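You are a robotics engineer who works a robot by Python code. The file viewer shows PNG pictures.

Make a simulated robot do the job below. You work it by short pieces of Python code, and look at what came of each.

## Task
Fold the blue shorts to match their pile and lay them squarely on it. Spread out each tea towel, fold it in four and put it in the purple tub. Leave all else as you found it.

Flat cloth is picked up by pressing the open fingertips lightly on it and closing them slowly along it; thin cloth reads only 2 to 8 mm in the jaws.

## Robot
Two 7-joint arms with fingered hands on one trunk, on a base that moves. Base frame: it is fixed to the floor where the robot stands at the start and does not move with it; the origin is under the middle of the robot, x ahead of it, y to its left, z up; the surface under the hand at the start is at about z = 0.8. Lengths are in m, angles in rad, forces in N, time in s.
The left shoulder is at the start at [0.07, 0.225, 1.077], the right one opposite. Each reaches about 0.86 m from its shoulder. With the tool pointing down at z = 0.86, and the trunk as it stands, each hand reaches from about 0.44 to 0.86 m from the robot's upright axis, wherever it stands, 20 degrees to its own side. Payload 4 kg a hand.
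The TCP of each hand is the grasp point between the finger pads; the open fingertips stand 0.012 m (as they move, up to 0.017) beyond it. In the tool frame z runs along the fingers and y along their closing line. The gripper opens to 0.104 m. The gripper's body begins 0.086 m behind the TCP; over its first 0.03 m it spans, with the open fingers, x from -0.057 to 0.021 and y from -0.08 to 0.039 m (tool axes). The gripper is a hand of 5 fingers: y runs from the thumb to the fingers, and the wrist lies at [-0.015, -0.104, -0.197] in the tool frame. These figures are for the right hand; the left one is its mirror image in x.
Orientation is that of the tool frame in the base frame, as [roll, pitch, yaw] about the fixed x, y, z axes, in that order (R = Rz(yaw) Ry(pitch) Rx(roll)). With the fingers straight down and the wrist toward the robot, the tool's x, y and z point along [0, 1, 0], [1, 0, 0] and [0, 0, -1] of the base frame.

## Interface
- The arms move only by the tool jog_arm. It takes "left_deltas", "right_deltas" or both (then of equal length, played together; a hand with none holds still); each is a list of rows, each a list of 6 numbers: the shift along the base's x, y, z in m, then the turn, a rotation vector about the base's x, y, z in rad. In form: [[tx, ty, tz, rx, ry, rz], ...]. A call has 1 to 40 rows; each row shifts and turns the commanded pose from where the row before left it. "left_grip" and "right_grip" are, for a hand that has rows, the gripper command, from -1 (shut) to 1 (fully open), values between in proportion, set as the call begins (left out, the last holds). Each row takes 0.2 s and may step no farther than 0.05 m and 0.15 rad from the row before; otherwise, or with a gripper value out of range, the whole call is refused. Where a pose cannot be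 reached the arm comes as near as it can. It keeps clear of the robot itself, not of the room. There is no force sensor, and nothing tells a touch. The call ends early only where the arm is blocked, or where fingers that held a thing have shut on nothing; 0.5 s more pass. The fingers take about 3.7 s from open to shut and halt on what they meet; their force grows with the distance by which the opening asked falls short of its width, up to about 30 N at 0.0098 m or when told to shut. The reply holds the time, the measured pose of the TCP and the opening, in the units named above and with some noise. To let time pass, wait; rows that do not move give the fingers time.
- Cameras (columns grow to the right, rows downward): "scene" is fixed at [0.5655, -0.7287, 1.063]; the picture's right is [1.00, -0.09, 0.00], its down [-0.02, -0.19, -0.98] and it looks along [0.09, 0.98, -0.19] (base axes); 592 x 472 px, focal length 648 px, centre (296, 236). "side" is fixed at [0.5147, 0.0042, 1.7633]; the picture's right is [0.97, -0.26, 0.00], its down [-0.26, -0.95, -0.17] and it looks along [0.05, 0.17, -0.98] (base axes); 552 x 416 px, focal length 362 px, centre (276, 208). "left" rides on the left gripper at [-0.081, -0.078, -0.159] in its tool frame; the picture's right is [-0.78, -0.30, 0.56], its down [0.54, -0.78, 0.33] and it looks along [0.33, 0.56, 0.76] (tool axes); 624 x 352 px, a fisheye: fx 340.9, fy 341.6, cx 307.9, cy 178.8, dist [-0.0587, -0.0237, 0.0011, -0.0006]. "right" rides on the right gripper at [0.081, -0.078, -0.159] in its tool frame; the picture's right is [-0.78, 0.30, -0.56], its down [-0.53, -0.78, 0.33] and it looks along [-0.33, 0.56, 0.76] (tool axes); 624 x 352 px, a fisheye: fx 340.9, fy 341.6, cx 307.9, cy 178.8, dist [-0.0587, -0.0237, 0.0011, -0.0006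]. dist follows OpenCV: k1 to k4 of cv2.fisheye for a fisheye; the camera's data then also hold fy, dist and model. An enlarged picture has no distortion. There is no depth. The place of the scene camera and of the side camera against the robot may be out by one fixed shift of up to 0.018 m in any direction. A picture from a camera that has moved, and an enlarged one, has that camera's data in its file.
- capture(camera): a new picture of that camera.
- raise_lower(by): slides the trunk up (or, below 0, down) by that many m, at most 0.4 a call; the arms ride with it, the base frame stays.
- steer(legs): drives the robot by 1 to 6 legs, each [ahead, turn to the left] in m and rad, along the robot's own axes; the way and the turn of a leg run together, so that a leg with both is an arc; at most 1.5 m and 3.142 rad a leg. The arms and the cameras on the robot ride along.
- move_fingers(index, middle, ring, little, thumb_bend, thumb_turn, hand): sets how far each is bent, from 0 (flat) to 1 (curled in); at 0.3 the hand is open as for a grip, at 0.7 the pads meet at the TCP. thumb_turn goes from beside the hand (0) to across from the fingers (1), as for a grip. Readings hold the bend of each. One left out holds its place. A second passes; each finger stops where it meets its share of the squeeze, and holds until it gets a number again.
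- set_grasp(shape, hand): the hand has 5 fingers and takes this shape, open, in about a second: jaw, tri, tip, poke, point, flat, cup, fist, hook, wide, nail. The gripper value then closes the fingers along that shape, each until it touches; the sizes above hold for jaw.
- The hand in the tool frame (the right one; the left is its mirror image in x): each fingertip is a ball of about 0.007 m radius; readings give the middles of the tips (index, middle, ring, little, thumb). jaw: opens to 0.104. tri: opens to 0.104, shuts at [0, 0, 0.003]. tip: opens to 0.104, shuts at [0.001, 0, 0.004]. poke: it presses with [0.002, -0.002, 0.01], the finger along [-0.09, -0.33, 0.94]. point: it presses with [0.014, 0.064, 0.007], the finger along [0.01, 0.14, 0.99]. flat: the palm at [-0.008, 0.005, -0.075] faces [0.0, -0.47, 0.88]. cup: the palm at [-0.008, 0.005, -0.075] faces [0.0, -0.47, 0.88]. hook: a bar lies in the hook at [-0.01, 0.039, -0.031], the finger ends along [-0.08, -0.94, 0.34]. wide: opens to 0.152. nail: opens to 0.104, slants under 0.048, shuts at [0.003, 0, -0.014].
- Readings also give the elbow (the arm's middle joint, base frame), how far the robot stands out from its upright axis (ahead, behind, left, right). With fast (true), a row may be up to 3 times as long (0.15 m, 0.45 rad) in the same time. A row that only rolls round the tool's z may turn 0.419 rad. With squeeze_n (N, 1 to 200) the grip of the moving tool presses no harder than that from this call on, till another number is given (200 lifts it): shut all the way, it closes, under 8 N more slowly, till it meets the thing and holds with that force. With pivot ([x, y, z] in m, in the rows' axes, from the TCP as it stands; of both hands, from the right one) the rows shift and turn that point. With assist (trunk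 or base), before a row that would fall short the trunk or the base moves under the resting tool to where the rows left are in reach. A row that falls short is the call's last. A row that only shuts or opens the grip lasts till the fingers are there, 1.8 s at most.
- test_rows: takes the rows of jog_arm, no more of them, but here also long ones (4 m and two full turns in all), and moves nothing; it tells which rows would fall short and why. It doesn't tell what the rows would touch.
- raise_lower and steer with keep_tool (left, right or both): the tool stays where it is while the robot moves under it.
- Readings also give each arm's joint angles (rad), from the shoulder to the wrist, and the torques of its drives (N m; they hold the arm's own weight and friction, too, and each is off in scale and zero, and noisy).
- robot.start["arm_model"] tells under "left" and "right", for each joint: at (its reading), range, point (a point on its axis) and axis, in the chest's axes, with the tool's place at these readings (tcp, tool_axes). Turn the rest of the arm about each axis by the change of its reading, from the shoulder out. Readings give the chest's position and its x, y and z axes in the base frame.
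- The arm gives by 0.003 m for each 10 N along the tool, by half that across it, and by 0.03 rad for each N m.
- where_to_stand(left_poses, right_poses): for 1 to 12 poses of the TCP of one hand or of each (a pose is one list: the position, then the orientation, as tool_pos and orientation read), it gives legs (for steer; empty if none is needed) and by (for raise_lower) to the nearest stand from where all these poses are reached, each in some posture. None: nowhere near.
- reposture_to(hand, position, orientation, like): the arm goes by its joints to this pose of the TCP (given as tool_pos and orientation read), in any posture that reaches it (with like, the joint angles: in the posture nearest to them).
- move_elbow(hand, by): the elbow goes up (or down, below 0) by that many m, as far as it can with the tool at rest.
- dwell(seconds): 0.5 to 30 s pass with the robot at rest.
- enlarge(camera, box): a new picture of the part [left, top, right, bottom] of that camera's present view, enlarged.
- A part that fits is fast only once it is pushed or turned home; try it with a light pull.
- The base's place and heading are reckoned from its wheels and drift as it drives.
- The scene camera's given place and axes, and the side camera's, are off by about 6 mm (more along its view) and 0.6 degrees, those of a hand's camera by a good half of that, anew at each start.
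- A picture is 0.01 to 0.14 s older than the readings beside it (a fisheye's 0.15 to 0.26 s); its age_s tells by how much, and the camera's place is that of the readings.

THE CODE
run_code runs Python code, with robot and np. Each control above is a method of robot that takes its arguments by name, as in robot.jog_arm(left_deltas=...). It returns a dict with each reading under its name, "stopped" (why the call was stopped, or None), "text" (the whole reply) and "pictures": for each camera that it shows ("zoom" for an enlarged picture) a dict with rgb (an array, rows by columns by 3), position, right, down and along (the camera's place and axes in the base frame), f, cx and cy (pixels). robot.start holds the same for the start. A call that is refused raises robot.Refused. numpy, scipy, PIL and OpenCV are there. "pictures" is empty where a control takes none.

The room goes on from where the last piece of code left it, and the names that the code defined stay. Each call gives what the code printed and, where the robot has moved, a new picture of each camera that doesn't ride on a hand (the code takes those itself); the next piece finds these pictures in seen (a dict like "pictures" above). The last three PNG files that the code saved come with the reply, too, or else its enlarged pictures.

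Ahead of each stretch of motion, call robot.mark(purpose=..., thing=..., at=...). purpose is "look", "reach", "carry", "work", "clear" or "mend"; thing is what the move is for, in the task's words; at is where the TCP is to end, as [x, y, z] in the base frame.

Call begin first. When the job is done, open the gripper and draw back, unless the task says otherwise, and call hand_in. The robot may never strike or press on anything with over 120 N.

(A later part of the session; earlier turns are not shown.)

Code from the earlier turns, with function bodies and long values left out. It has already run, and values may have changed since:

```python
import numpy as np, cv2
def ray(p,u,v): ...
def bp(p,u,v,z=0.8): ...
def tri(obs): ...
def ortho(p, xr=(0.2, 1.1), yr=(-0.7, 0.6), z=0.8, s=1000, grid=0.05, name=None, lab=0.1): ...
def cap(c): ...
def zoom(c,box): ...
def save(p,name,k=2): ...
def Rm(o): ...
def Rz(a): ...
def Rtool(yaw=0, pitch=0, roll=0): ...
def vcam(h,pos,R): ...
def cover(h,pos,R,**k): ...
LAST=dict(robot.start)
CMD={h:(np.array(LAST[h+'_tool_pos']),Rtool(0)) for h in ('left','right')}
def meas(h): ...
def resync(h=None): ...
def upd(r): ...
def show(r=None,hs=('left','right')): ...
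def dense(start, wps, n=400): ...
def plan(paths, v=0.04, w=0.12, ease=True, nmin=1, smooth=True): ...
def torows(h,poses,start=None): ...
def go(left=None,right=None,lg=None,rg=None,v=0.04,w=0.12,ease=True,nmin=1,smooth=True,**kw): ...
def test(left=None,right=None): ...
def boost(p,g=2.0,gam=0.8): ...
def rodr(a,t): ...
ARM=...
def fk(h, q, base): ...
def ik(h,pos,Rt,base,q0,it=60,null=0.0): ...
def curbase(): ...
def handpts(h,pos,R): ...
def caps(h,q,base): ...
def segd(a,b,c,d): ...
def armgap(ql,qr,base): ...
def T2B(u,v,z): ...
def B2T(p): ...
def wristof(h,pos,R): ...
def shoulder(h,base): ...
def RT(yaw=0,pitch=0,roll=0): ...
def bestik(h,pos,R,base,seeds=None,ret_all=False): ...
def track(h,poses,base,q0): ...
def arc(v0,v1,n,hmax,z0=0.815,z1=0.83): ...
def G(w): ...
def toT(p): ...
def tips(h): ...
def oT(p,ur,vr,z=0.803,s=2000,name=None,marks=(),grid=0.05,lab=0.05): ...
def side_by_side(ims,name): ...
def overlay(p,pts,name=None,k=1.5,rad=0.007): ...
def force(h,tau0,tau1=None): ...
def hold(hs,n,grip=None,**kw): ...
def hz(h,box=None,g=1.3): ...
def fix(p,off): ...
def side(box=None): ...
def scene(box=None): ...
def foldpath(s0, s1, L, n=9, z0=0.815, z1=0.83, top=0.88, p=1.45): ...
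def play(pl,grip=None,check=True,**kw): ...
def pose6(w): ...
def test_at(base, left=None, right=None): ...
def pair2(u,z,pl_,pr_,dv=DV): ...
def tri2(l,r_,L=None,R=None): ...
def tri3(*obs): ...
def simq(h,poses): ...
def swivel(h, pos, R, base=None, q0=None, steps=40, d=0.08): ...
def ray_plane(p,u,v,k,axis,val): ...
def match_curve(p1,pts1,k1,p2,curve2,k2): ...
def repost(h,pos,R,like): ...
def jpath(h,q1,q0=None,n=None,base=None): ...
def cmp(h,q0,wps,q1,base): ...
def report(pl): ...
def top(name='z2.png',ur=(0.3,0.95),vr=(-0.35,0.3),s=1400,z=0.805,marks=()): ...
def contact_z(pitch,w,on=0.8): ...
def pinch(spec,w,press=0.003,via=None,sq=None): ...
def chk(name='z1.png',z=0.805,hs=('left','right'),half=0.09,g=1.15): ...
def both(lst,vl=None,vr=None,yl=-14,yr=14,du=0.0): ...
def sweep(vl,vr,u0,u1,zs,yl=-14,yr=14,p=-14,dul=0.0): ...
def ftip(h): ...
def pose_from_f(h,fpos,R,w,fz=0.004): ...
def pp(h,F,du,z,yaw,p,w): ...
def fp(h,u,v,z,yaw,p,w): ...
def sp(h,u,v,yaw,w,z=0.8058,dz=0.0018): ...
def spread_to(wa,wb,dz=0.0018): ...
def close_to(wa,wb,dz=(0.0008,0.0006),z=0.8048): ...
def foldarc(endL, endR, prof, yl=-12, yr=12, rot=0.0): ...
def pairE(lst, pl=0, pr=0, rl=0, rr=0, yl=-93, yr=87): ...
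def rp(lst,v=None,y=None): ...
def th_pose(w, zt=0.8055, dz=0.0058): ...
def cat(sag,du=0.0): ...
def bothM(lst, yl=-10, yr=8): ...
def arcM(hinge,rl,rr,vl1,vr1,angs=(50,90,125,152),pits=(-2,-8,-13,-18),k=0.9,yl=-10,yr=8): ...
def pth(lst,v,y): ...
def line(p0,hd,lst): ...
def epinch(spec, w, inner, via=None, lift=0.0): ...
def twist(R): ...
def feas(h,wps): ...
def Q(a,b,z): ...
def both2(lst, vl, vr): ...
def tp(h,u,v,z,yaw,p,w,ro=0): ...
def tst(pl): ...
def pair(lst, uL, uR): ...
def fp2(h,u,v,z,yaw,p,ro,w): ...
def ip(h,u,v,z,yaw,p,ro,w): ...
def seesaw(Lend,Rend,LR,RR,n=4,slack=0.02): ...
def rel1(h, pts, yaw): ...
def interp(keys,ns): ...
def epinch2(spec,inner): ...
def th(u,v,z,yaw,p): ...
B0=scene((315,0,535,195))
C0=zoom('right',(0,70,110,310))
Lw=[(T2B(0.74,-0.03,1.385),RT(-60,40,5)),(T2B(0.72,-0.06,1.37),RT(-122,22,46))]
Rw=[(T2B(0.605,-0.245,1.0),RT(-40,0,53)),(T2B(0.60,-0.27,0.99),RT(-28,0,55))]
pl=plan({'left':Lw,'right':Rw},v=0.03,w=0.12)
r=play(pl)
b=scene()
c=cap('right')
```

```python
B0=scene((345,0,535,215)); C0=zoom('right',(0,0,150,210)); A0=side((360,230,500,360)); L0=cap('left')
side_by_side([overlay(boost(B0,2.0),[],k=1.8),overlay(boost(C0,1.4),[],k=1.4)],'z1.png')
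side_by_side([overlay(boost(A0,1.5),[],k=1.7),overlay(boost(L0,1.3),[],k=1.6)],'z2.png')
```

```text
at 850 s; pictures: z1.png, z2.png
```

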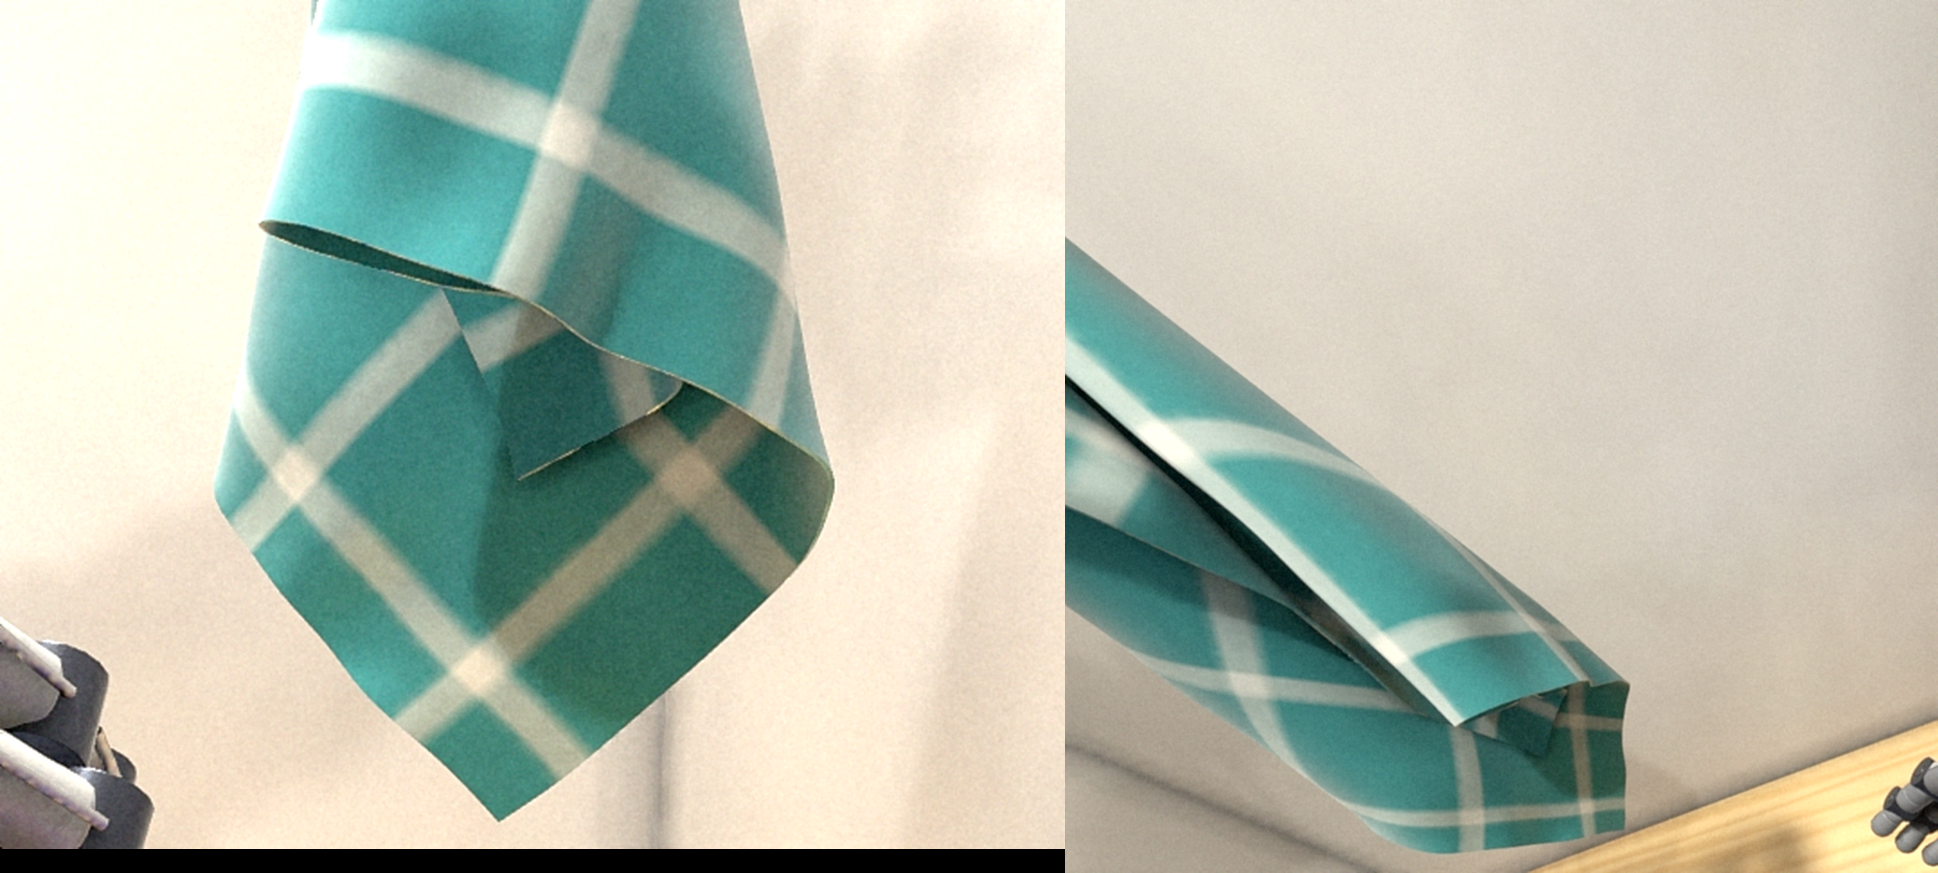

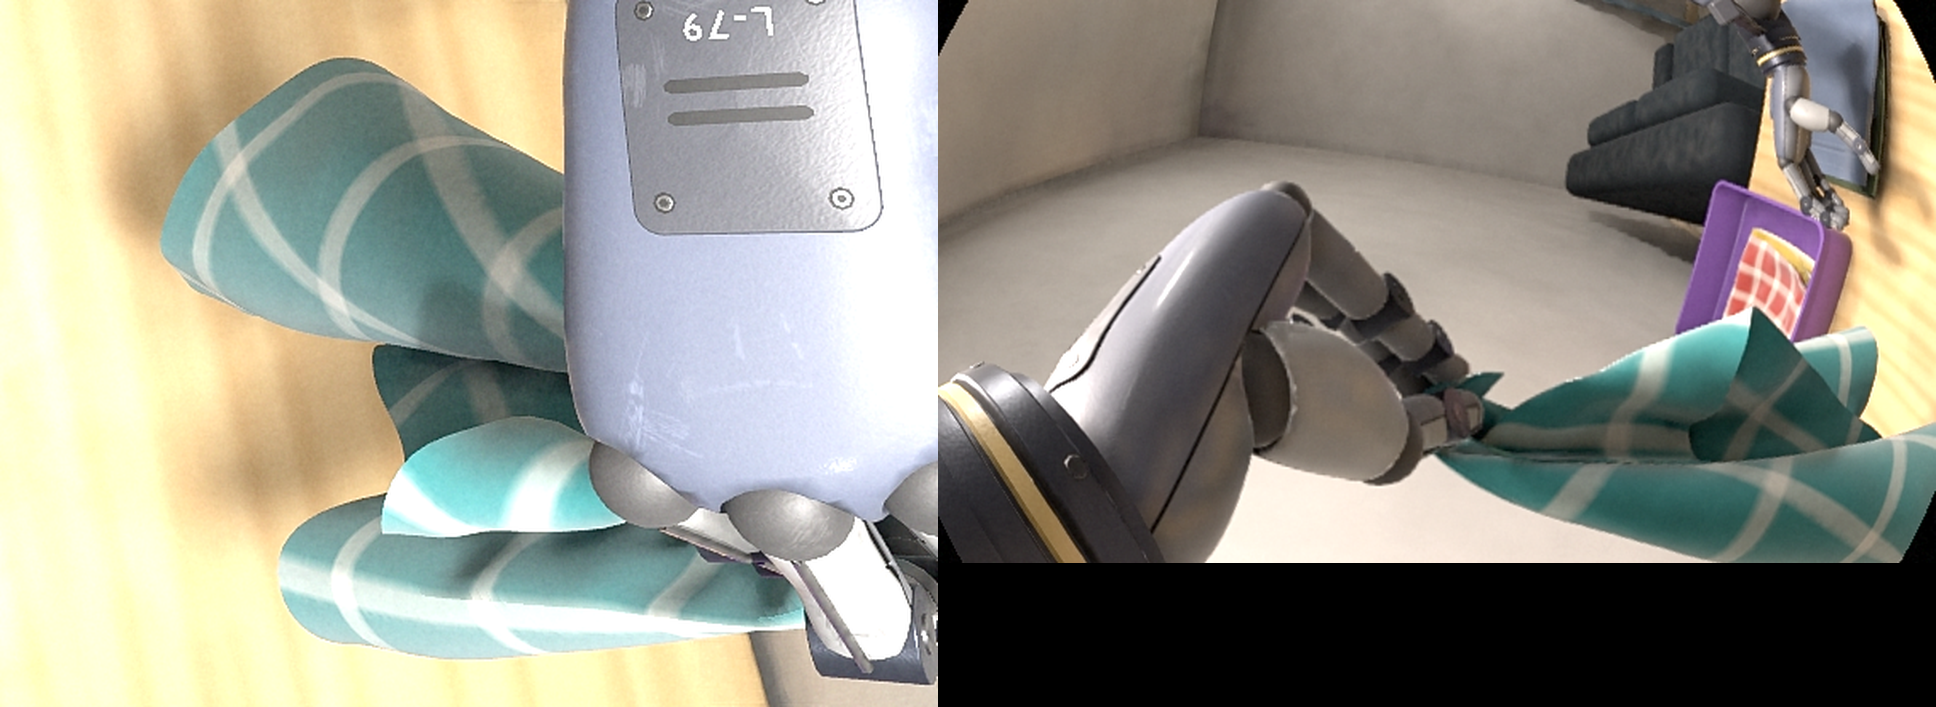

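```python
A1=side((400,285,480,345)); L1=zoom('left',(420,170,600,330))
side_by_side([overlay(boost(A1,1.0),[],k=1.7),overlay(boost(L1,1.5),[],k=1.5)],'z1.png')
print('Cd',tri3((A0,385,533,1.7),(L0,1755-938,308,1.6)))
```

```text
Cd (array([ 0.673, -0.073,  1.24 ]), array([0.0004, 0.0004]))
at 850 s; pictures: z1.png
```

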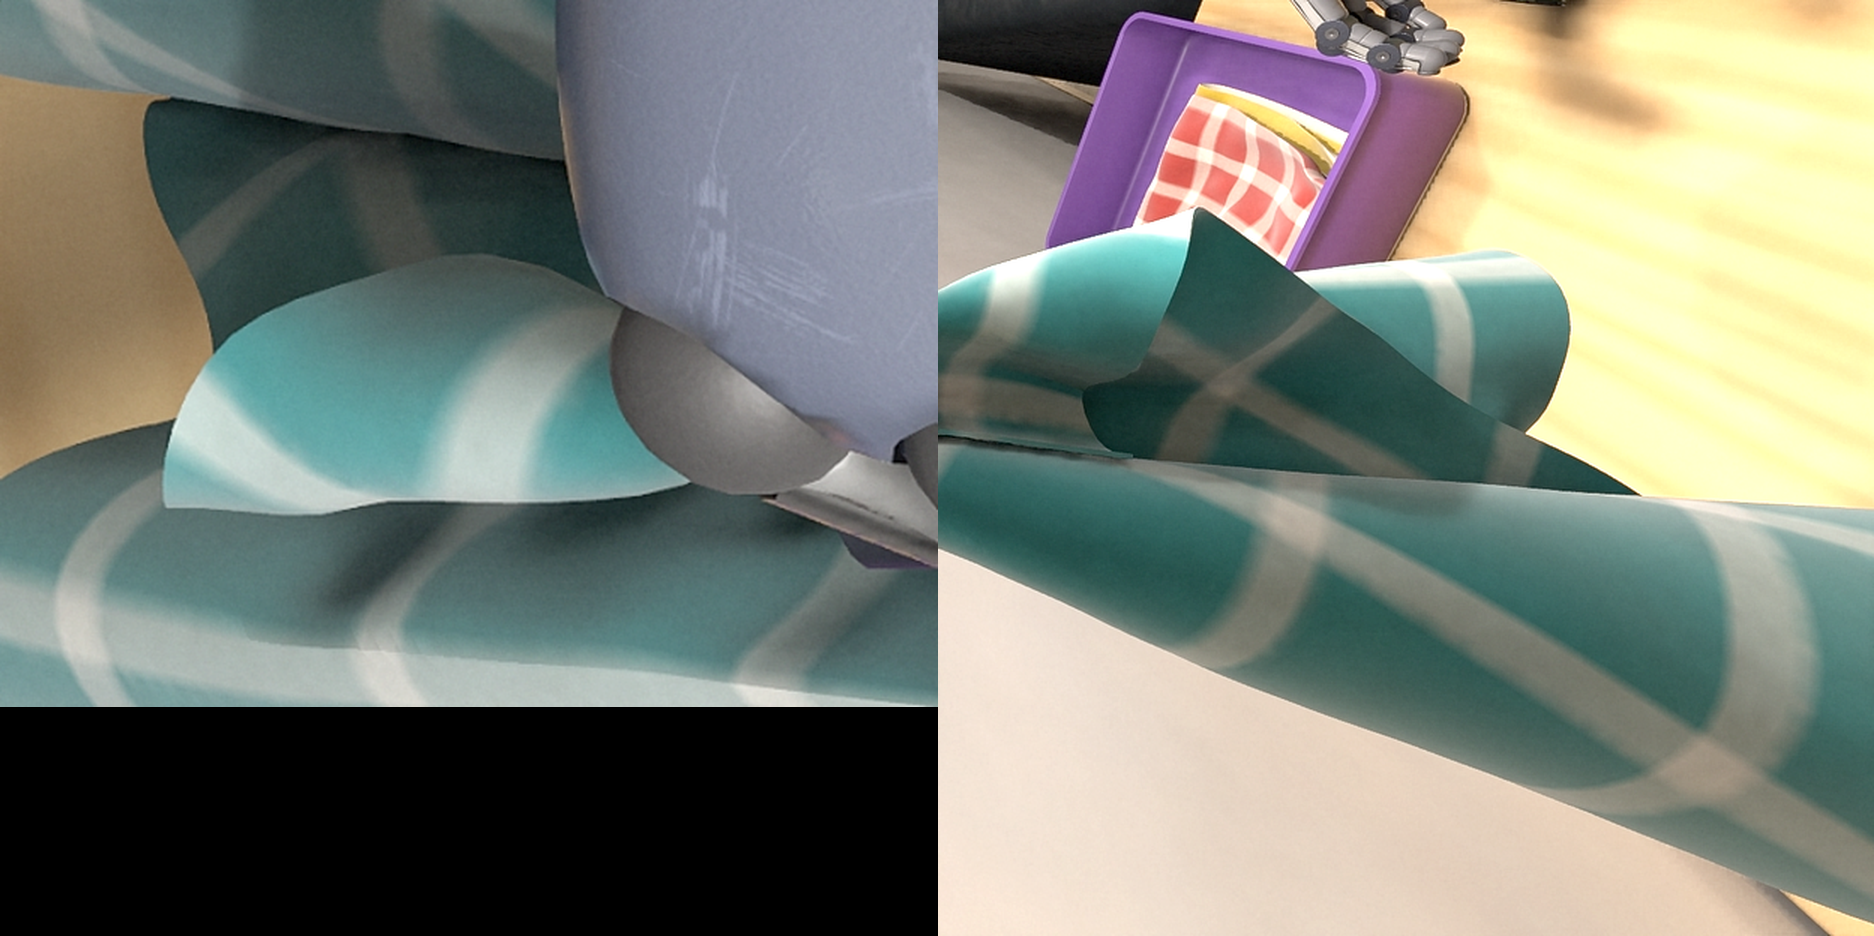

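```python
print('Ca',tri3((B0,500,820,1.8),(C0,1624-1065,830,1.4)))
print('x1',tri3((B0,482,668,1.8),(C0,1584-1065,812,1.4)))
print('xL',tri3((B0,690,470,1.8),(C0,1580-1065,722,1.4)))
print('xS',tri3((B0,295,472,1.8),(C0,1468-1065,822,1.4)))
print('Cb',tri3((B0,520,478,1.8),(C0,1547-1065,755,1.4)))
print('tube',tri3((B0,260,225,1.8),(C0,1457-1065,725,1.4)))
print('bendL',tri3((B0,833,480,1.8),(C0,1628-1065,685,1.4)))
print(ARM['right']['rng'].round(2))
for P in ((0.62,-0.15,1.03),(0.68,-0.12,1.03)):
  for hd in (100,115,130,145):
    out=[]
    for ro in (70,85,100):
        e,m,q=feas('right',[(T2B(P[0],P[1]-0.1,P[2]),RT(hd-105,0,ro-5)),(T2B(*P),RT(hd-90,0,ro))]); out.append((ro,round(float(e),3),round(float(m),2)))
    print(P,hd,out,q.round(2))
```

```text
Ca (array([ 0.762, -0.038,  0.964]), array([0.0001, 0.0001]))
x1 (array([ 0.756, -0.035,  1.001]), array([0.002, 0.002]))
xL (array([ 0.799, -0.065,  1.053]), array([0.0011, 0.0011]))
xS (array([ 0.709, -0.015,  1.052]), array([0.0014, 0.0014]))
Cb (array([ 0.76 , -0.053,  1.052]), array([0.0001, 0.0001]))
tube (array([ 0.687, -0.101,  1.108]), array([0.0005, 0.0005]))
bendL (array([ 0.82 , -0.107,  1.054]), array([0.0022, 0.0022]))
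[[-1.15  2.97]
 [-0.4   2.57]
 [-2.57  2.57]
 [ 0.03  2.51]
 [-2.86  2.86]
 [-2.01  2.01]
 [-3.    3.  ]]
(0.62, -0.15, 1.03) 100 [(70, 0.0, 0.32), (85, 0.0, 0.0), (100, 0.0, 0.0)] [ 0.32  0.46 -0.66  1.56 -0.71  0.54  2.97]
(0.62, -0.15, 1.03) 115 [(70, 0.0, 0.31), (85, 0.0, 0.14), (100, 0.0, 0.0)] [ 0.54  0.48 -0.83  1.34 -0.56  0.83  2.95]
(0.62, -0.15, 1.03) 130 [(70, 0.0, 0.31), (85, 0.0, 0.29), (100, 0.0, 0.08)] [ 0.79  0.42 -1.09  1.05 -0.38  1.15  2.89]
(0.62, -0.15, 1.03) 145 [(70, 0.0, 0.31), (85, 0.0, 0.31), (100, 0.0, 0.2)] [ 1.02  0.24 -1.44  0.62 -0.15  1.53  2.8 ]
(0.68, -0.12, 1.03) 100 [(70, 0.0, 0.38), (85, 0.0, 0.08), (100, 0.0, 0.0)] [ 0.5   0.34 -0.73  1.3  -0.66  0.58  2.93]
(0.68, -0.12, 1.03) 115 [(70, 0.0, 0.35), (85, 0.0, 0.27), (100, 0.0, 0.01)] [ 0.73  0.32 -0.92  1.02 -0.48  0.91  2.88]
(0.68, -0.12, 1.03) 130 [(70, 0.0, 0.35), (85, 0.0, 0.33), (100, 0.0, 0.19)] [ 0.99  0.17 -1.27  0.54 -0.2   1.33  2.8 ]
(0.68, -0.12, 1.03) 145 [(70, 0.0, 0.33), (85, 0.018, 0.0), (100, 0.036, 0.2)] [ 1.1   0.07 -1.56  0.33 -0.02  1.62  2.8 ]
at 850 s; pictures: none, as the robot has not moved
```

```python
Lw=[(T2B(0.66,-0.10,1.41),RT(-135,15,54)),(T2B(0.60,-0.145,1.44),RT(-152,10,60))]
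Rw=[(T2B(0.66,-0.29,1.02),RT(-5,0,72)),(T2B(0.695,-0.235,1.05),RT(27,0,92))]
pl=plan({'left':Lw,'right':Rw},v=0.03,w=0.11); report(pl); print(tst(pl)[:40]); print(twist(Lw[-1][1]))
for ro in (90,95,100):
    e,m,q=feas('right',Rw+[(T2B(0.645,-0.14,1.055),RT(30,0,ro))]); print(ro,round(e,4),round(m,2),q.round(2))
```

```text
left 12 rows; ikerr 0.0003 elbow end [0.49 0.17 1.28] minz 1.26 max v 0.21 wrist minz 1.47 q end [ 1.49  0.34 -0.5   1.39  2.14 -1.55 -1.6 ] margin [1.47 0.74 2.01 1.12 0.72 0.45 1.4 ] max step 0.04
right 12 rows; ikerr 0.0002 elbow end [ 0.41 -0.55  1.11] minz 1.11 max v -0.55 wrist minz 1.03 q end [ 0.91  0.58 -1.12  1.   -0.31  1.07  2.86] margin [1.89 0.98 1.02 0.32 2.45 0.94 0.13] max step 0.22
span [0.411 0.448] gap 0.32
every row is in reach
left fingertips at
-146.21671180755388
90 0.0002 0.1 [ 0.88  0.55 -1.18  1.28 -0.38  0.8   2.9 ]
95 0.0002 0.13 [ 0.83  0.52 -1.15  1.24 -0.33  0.84  2.87]
100 0.0002 0.13 [ 0.8   0.49 -1.12  1.2  -0.28  0.89  2.86]
at 850 s; pictures: scene, side
```

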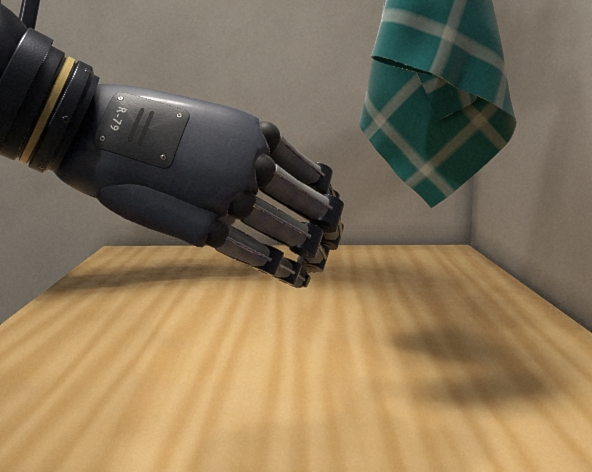

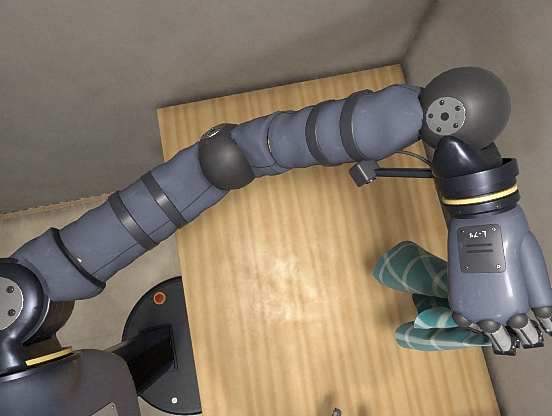

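```python
robot.mark(purpose='reach',thing='teal tea towel, lowest corner',at=list(T2B(0.645,-0.14,1.055)))
r=play(pl); show(r); print(np.array(LAST['left_fingertips'])[:,1])
upd(robot.dwell(seconds=2.5))
B0=scene(); C0=cap('right'); A0=side()
side_by_side([overlay(boost(B0,1.6),[],k=1.4),overlay(boost(C0,1.3),[],k=1.8)],'z1.png')
```

```text
t 852.4 stopped: None base [0.0964, -0.1605, -0.067] chest z 1.2868
  left [ 0.5892 -0.1815  1.4402] err [-0.8 -0.1  0.2] 0.3deg w 0.0 q [1.485, 0.339, -0.501, 1.4, 2.14, -1.55, -1.597] elb [0.502, 0.14, 1.277]
  right [ 0.6762 -0.276   1.0501] err [-3.2  1.   0.1] 0.3deg w 0.055 q [0.984, 0.607, -1.314, 1.012, -0.131, 1.042, 2.768] elb [0.378, -0.577, 1.135]
[ 0.0051  0.0023 -0.0006  0.0014 -0.0116]
at 856 s; pictures: scene, side, z1.png
```

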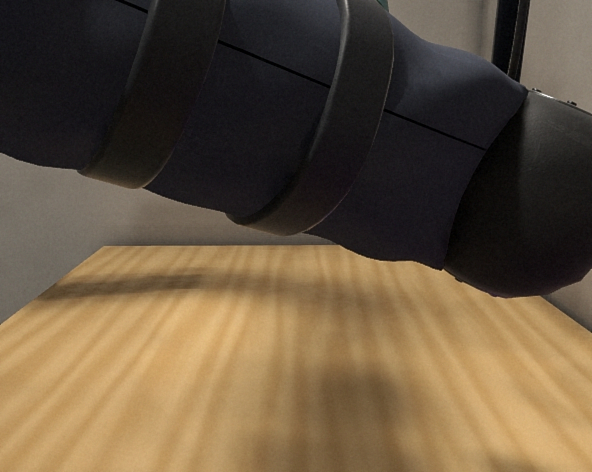

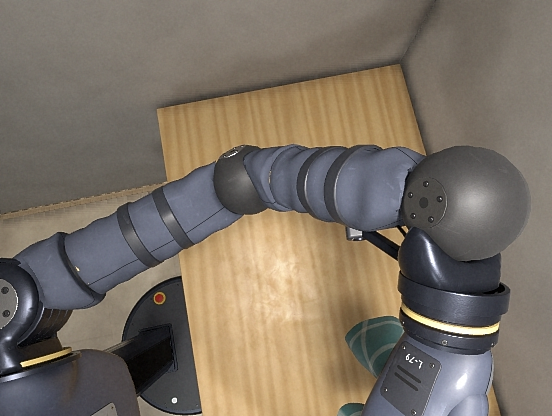

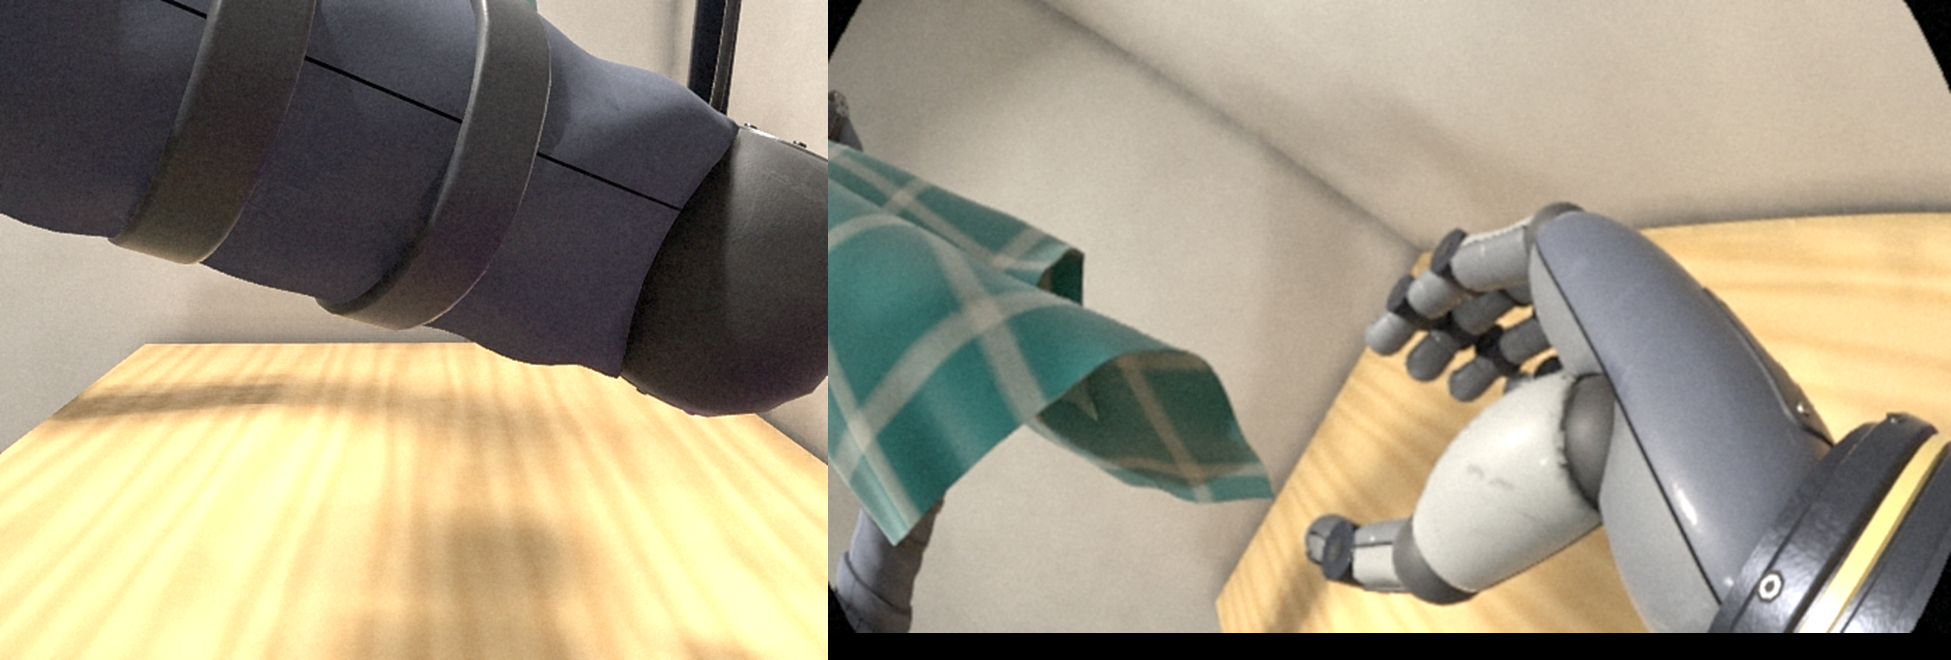

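```python
C1=zoom('right',(110,170,290,320)); L0=cap('left')
side_by_side([overlay(boost(C1,1.6),[],k=1.4),overlay(boost(L0,1.4),[],k=1.7)],'z1.png')
for z in (1.028,1.034,1.04): print(ray_plane(C0,1273-828,497,1.8,2,z).round(3))
print(B2T(np.array(C0['position'])))
```

```text
[ 0.632 -0.109  1.028]
[ 0.636 -0.128  1.034]
[ 0.64  -0.146  1.04 ]
[ 0.69538458 -0.41422039  1.1266    ]
at 856 s; pictures: z1.png
```

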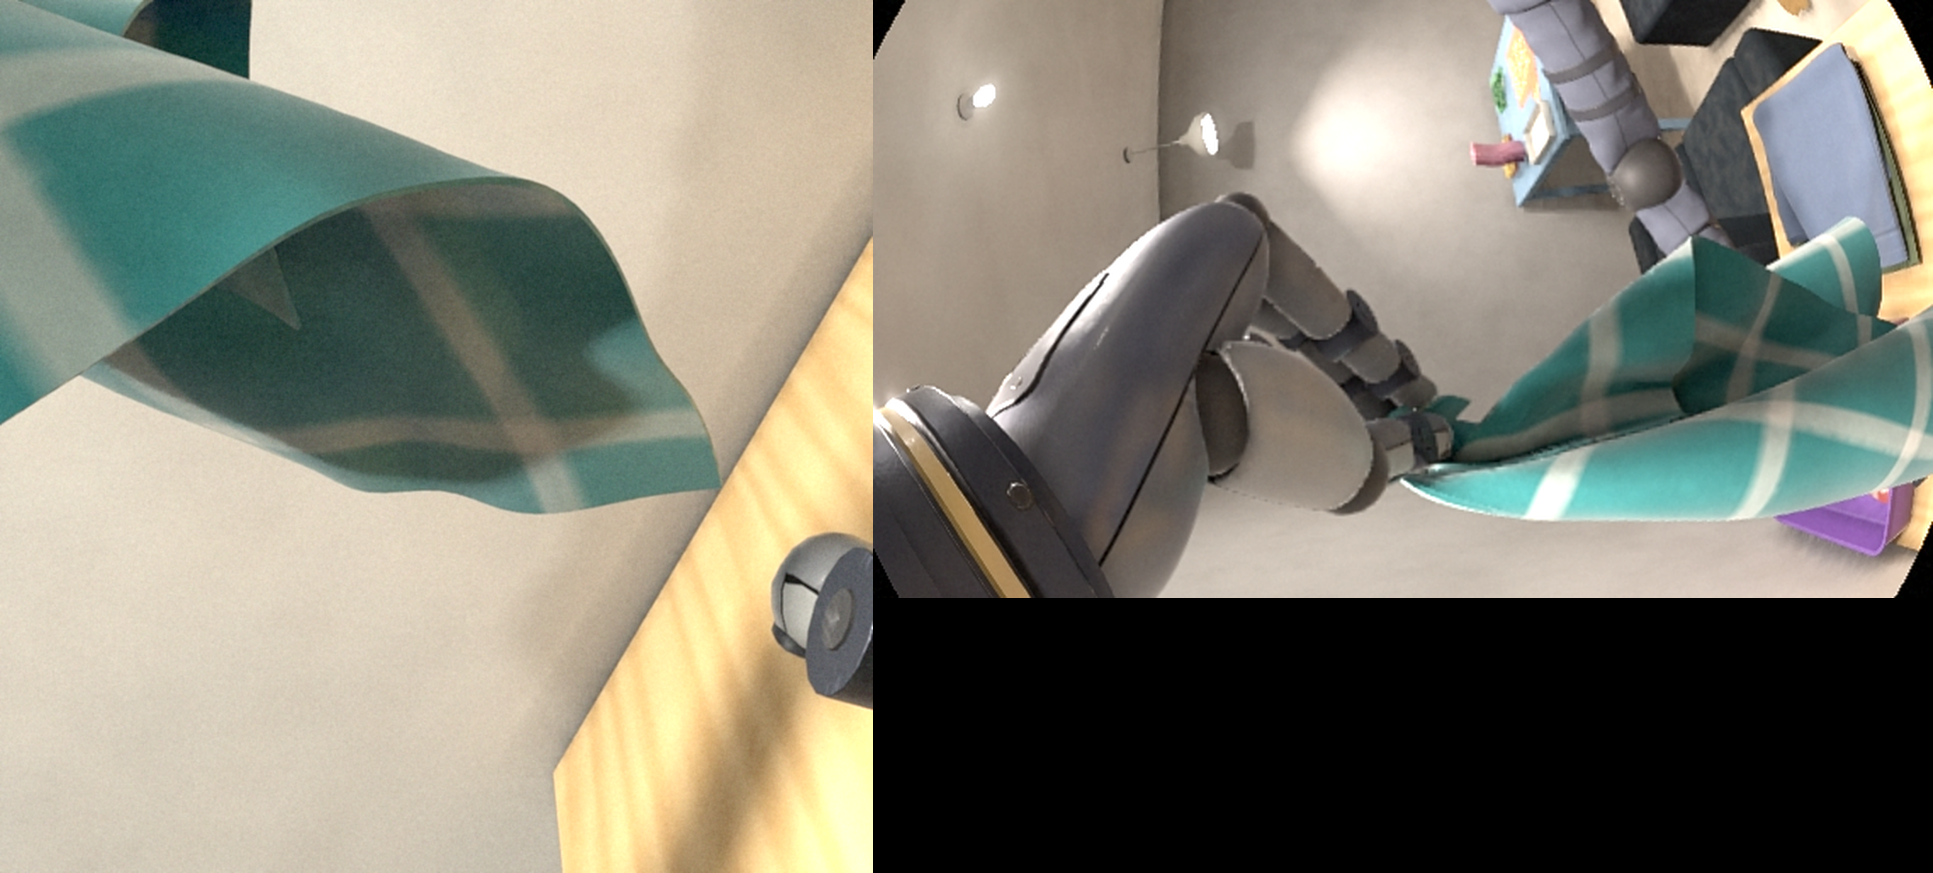

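```python
pl=plan({'right':[(T2B(0.672,-0.18,1.035),RT(35,0,97))]},v=0.03); report(pl)
r=play(pl); show(r,('right',))
C2=zoom('right',(130,150,330,330))
side_by_side([overlay(boost(C1,1.6),[],k=1.4),overlay(boost(C2,1.6),[],k=1.4)],'z1.png')
```

```text
right 4 rows; ikerr 0.0003 elbow end [ 0.43 -0.5   1.12] minz 1.12 max v -0.5 wrist minz 1.0 q end [ 0.97  0.44 -1.33  0.87 -0.12  1.17  2.76] margin [1.98 0.84 1.23 0.83 2.73 0.84 0.24] max step 0.06
t 857.3 stopped: None base [0.0964, -0.1605, -0.067] chest z 1.2868
  right [ 0.6576 -0.2201  1.0349] err [-2.2  0.6 -0.1] 0.1deg w 0.055 q [0.963, 0.447, -1.333, 0.885, -0.122, 1.161, 2.761] elb [0.397, -0.531, 1.116]
at 858 s; pictures: scene, side, z1.png
```

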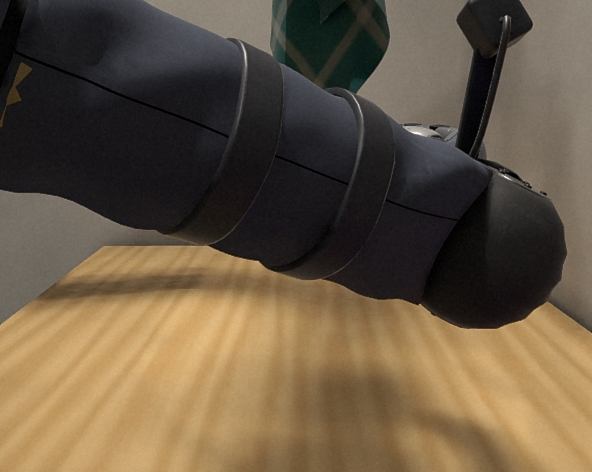

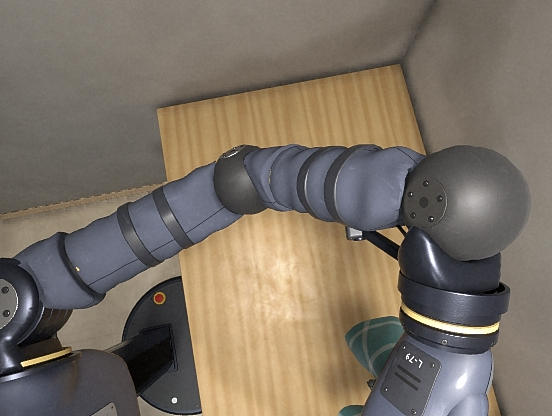

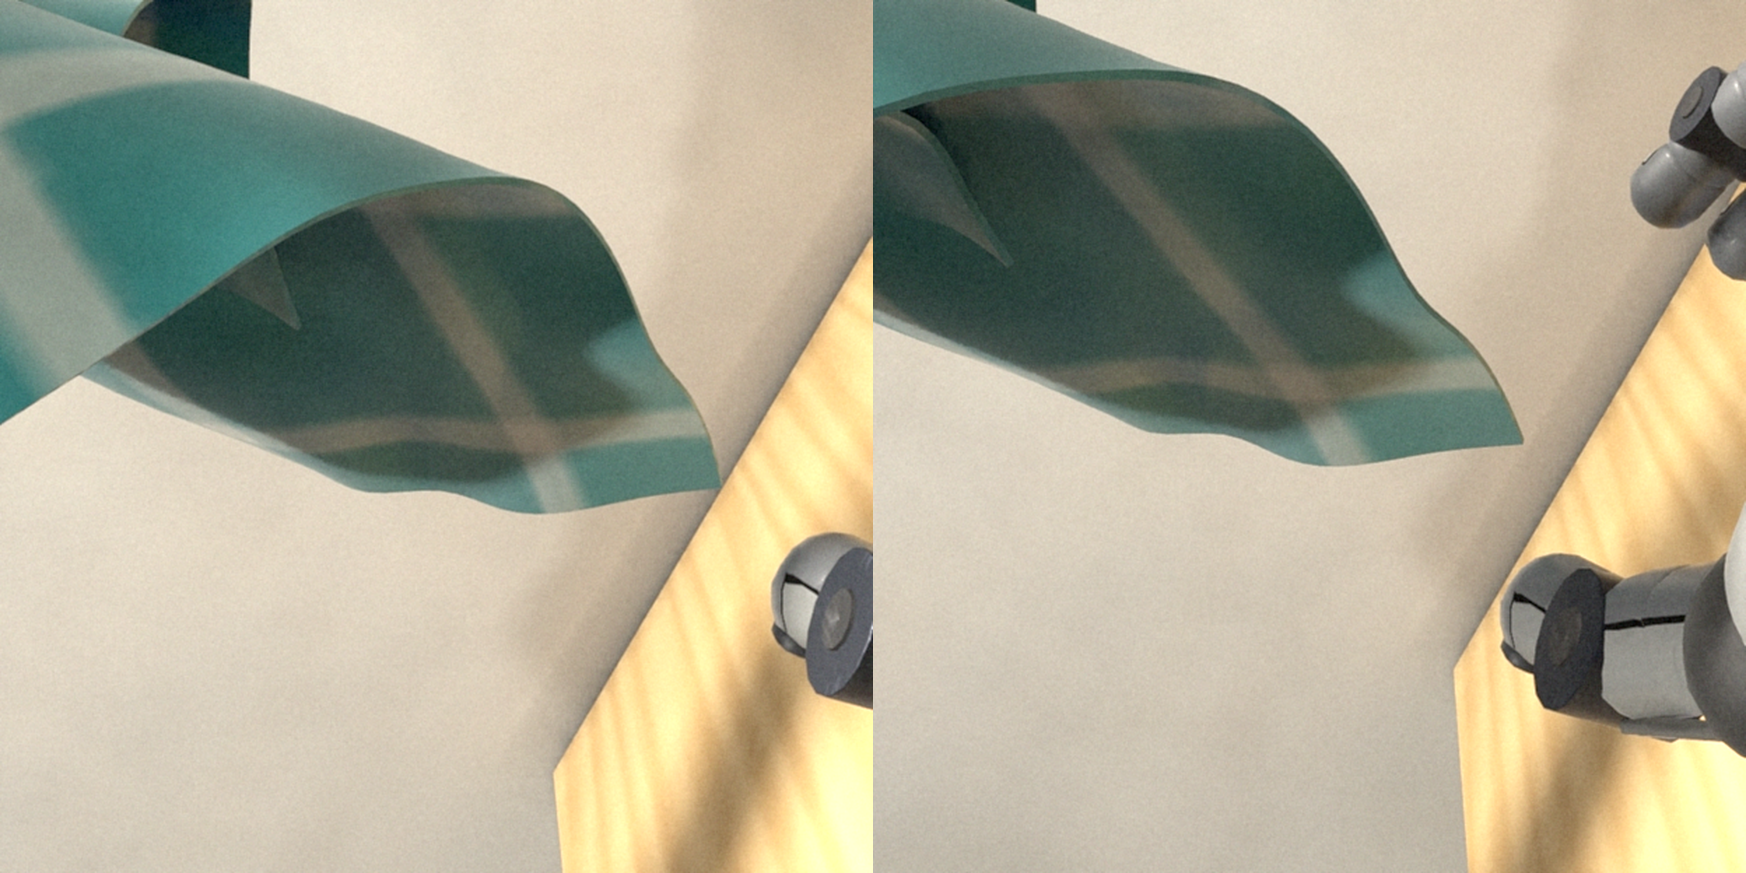

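```python
B1=scene((262,0,402,110)); 
side_by_side([overlay(boost(B1,2.6),[],k=1.7),overlay(boost(C2,1.8),[],k=1.4)],'z1.png')
print('Ca2',tri3((C1,719,488,1.4),(C2,1523-873,441,1.4)),'x1',tri3((C1,527,438,1.4),(C2,1305-873,388,1.4)),'Cb',tri3((C1,299,329,1.4),(C2,1010-873,266,1.4)))
```

```text
Ca2 (array([ 0.643, -0.147,  1.039]), array([0.0003, 0.0003])) x1 (array([ 0.633, -0.142,  1.078]), array([0.0004, 0.0004])) Cb (array([ 0.638, -0.168,  1.128]), array([0.0005, 0.0005]))
at 858 s; pictures: z1.png
```

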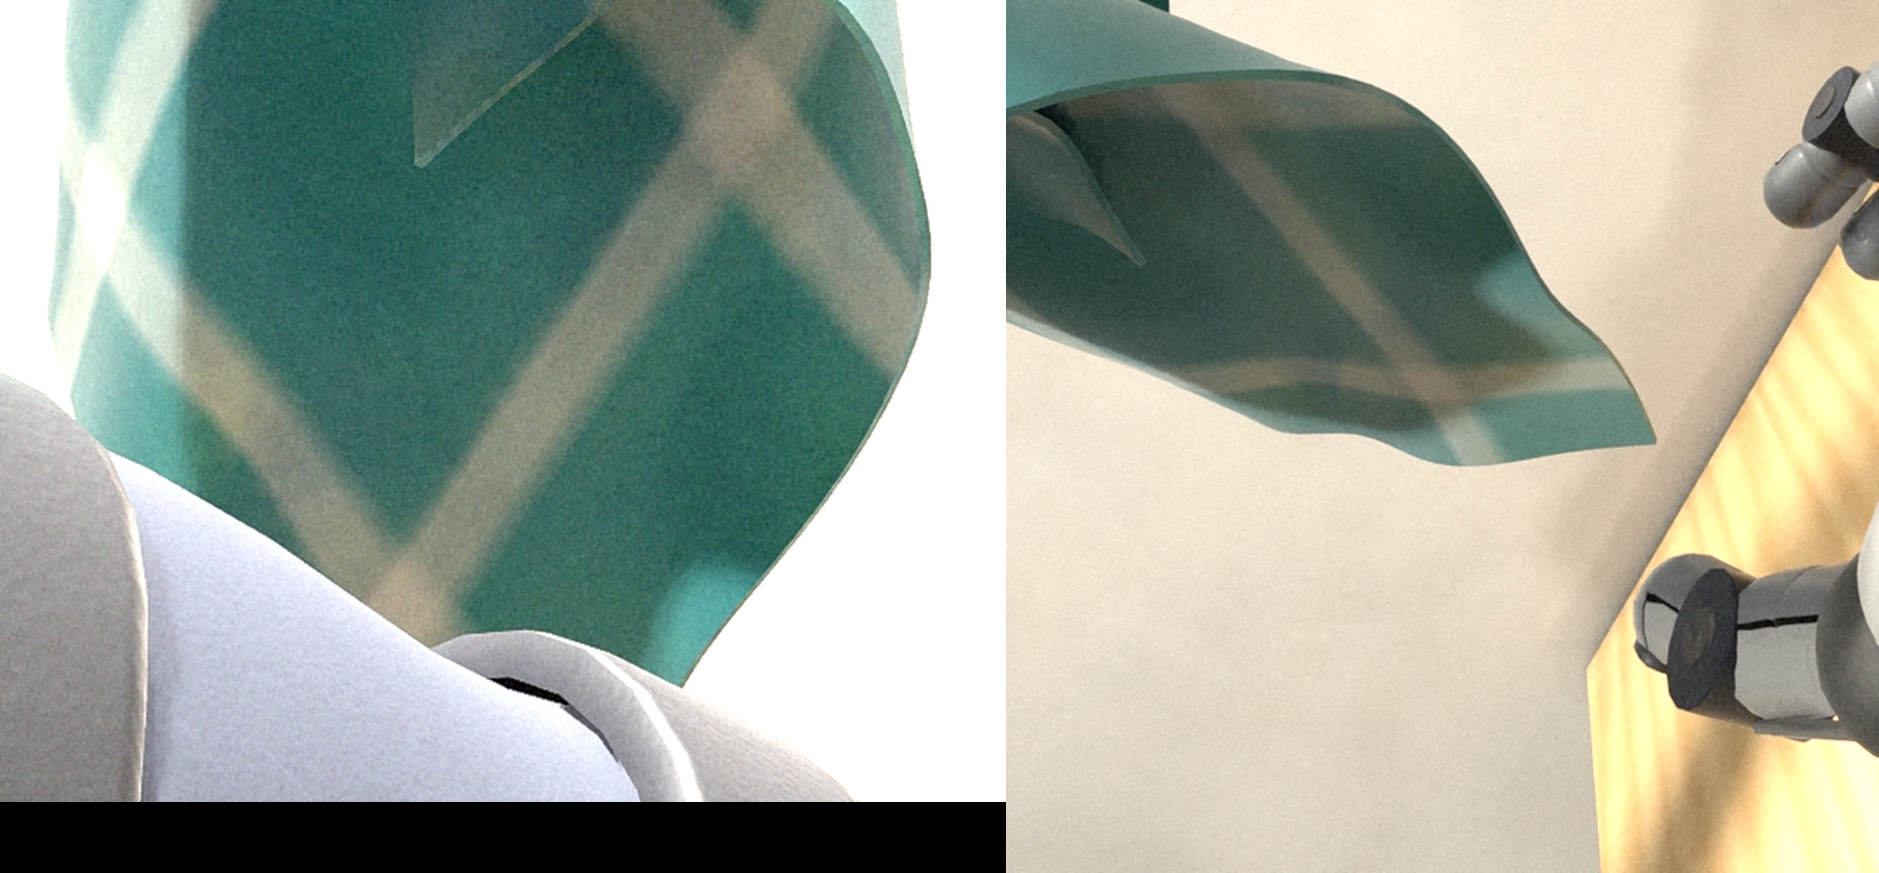

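```python
print('x1',tri3((B1,412,608,1.7),(C2,1438-1006,388,1.4),(C1,527,438,1.4)))
print('Cb',tri3((B1,419,167,1.7),(C2,1143-1006,266,1.4)))
print('xL',tri3((B1,738,125,1.7),(C2,1205-1006,110,1.4)))
```

```text
x1 (array([ 0.638, -0.161,  1.081]), array([0.0012, 0.0019, 0.0007]))
Cb (array([ 0.638, -0.168,  1.128]), array([0.0009, 0.0009]))
xL (array([ 0.669, -0.196,  1.128]), array([0.0019, 0.0019]))
at 858 s; pictures: none, as the robot has not moved
```

```python
Rg=RT(36,0,97)
r=go(right=[(T2B(0.6425,-0.153,1.063),Rg)],v=0.02); show(r,('right',))
c0=overlay(boost(zoom('right',(194,150,374,330)),1.8),[T2B(0.641,-0.15,1.064)],k=1.4)
c0.save('z1.png')
```

```text
t 859.4 stopped: None base [0.0964, -0.1605, -0.067] chest z 1.2868
  right [ 0.6295 -0.191   1.0628] err [-2.5  0.9 -0.2] 0.1deg w 0.055 q [0.962, 0.524, -1.34, 1.15, -0.127, 0.99, 2.798] elb [0.387, -0.553, 1.121]
at 859 s; pictures: scene, side, z1.png
```

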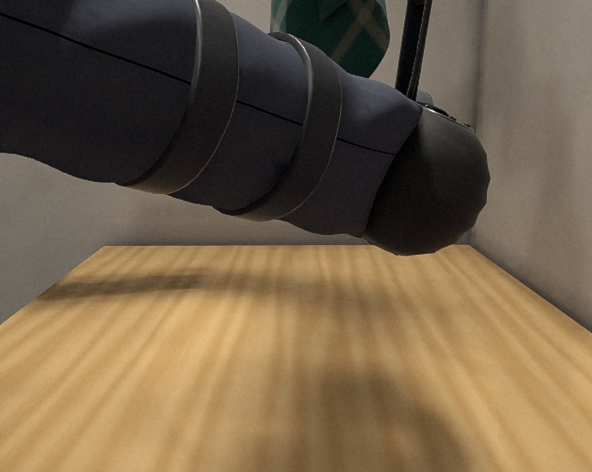

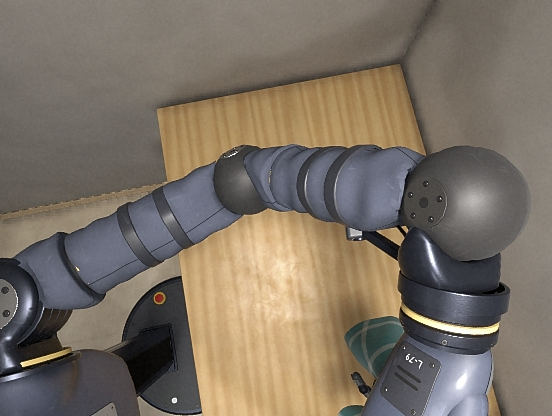

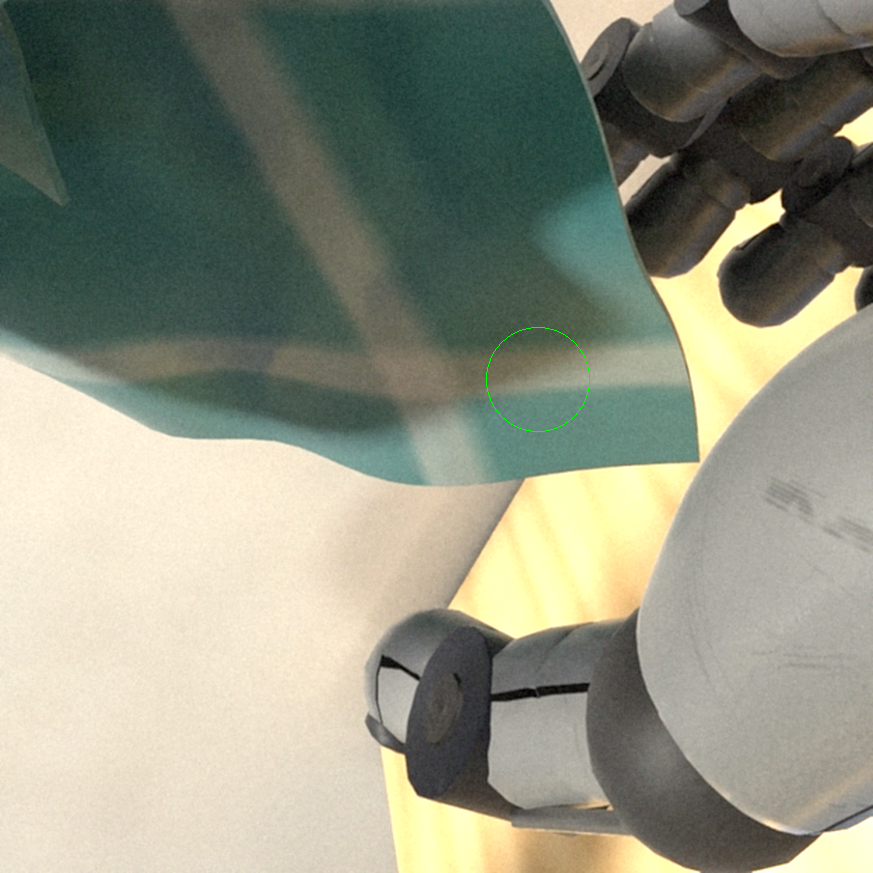

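```python
C3=zoom('right',(194,150,374,330))
ca=tri3((C3,698,461,1.4),(C2,1656-1006,441,1.4),(C1,719,488,1.4)); x1=tri3((C3,415,372,1.4),(C2,1438-1006,388,1.4),(C1,527,438,1.4)); print(ca,x1)
tgt=ca[0]+(x1[0]-ca[0])*0.62; print(tgt)
p=T2B(*tgt)-Rg@np.array([0,-0.002,0.004]); print(B2T(p),np.linalg.norm(p-CMD['right'][0]))
if np.linalg.norm(p-CMD['right'][0])<0.015:
    r=play(plan({'right':[(p,Rg)]},nmin=10,ease=False),{'right':-1},check=False)
    if LAST['right_gripper_width']>0.006: hold(['right'],2)
    print(np.array(LAST['right_fingertips'])[:,1])
    overlay(boost(zoom('right',(194,150,374,330)),1.8),[],'z1.png',k=1.4)
```

```text
(array([ 0.643, -0.152,  1.04 ]), array([0.0015, 0.0012, 0.0004])) (array([ 0.634, -0.146,  1.079]), array([0.0006, 0.0003, 0.0007]))
[ 0.63742 -0.14828  1.06418]
[ 0.64137165 -0.15031638  1.06369252] 0.002992423352168138
[ 0.0058  0.0019  0.      0.0013 -0.0054]
at 865 s; pictures: scene, side, z1.png
```

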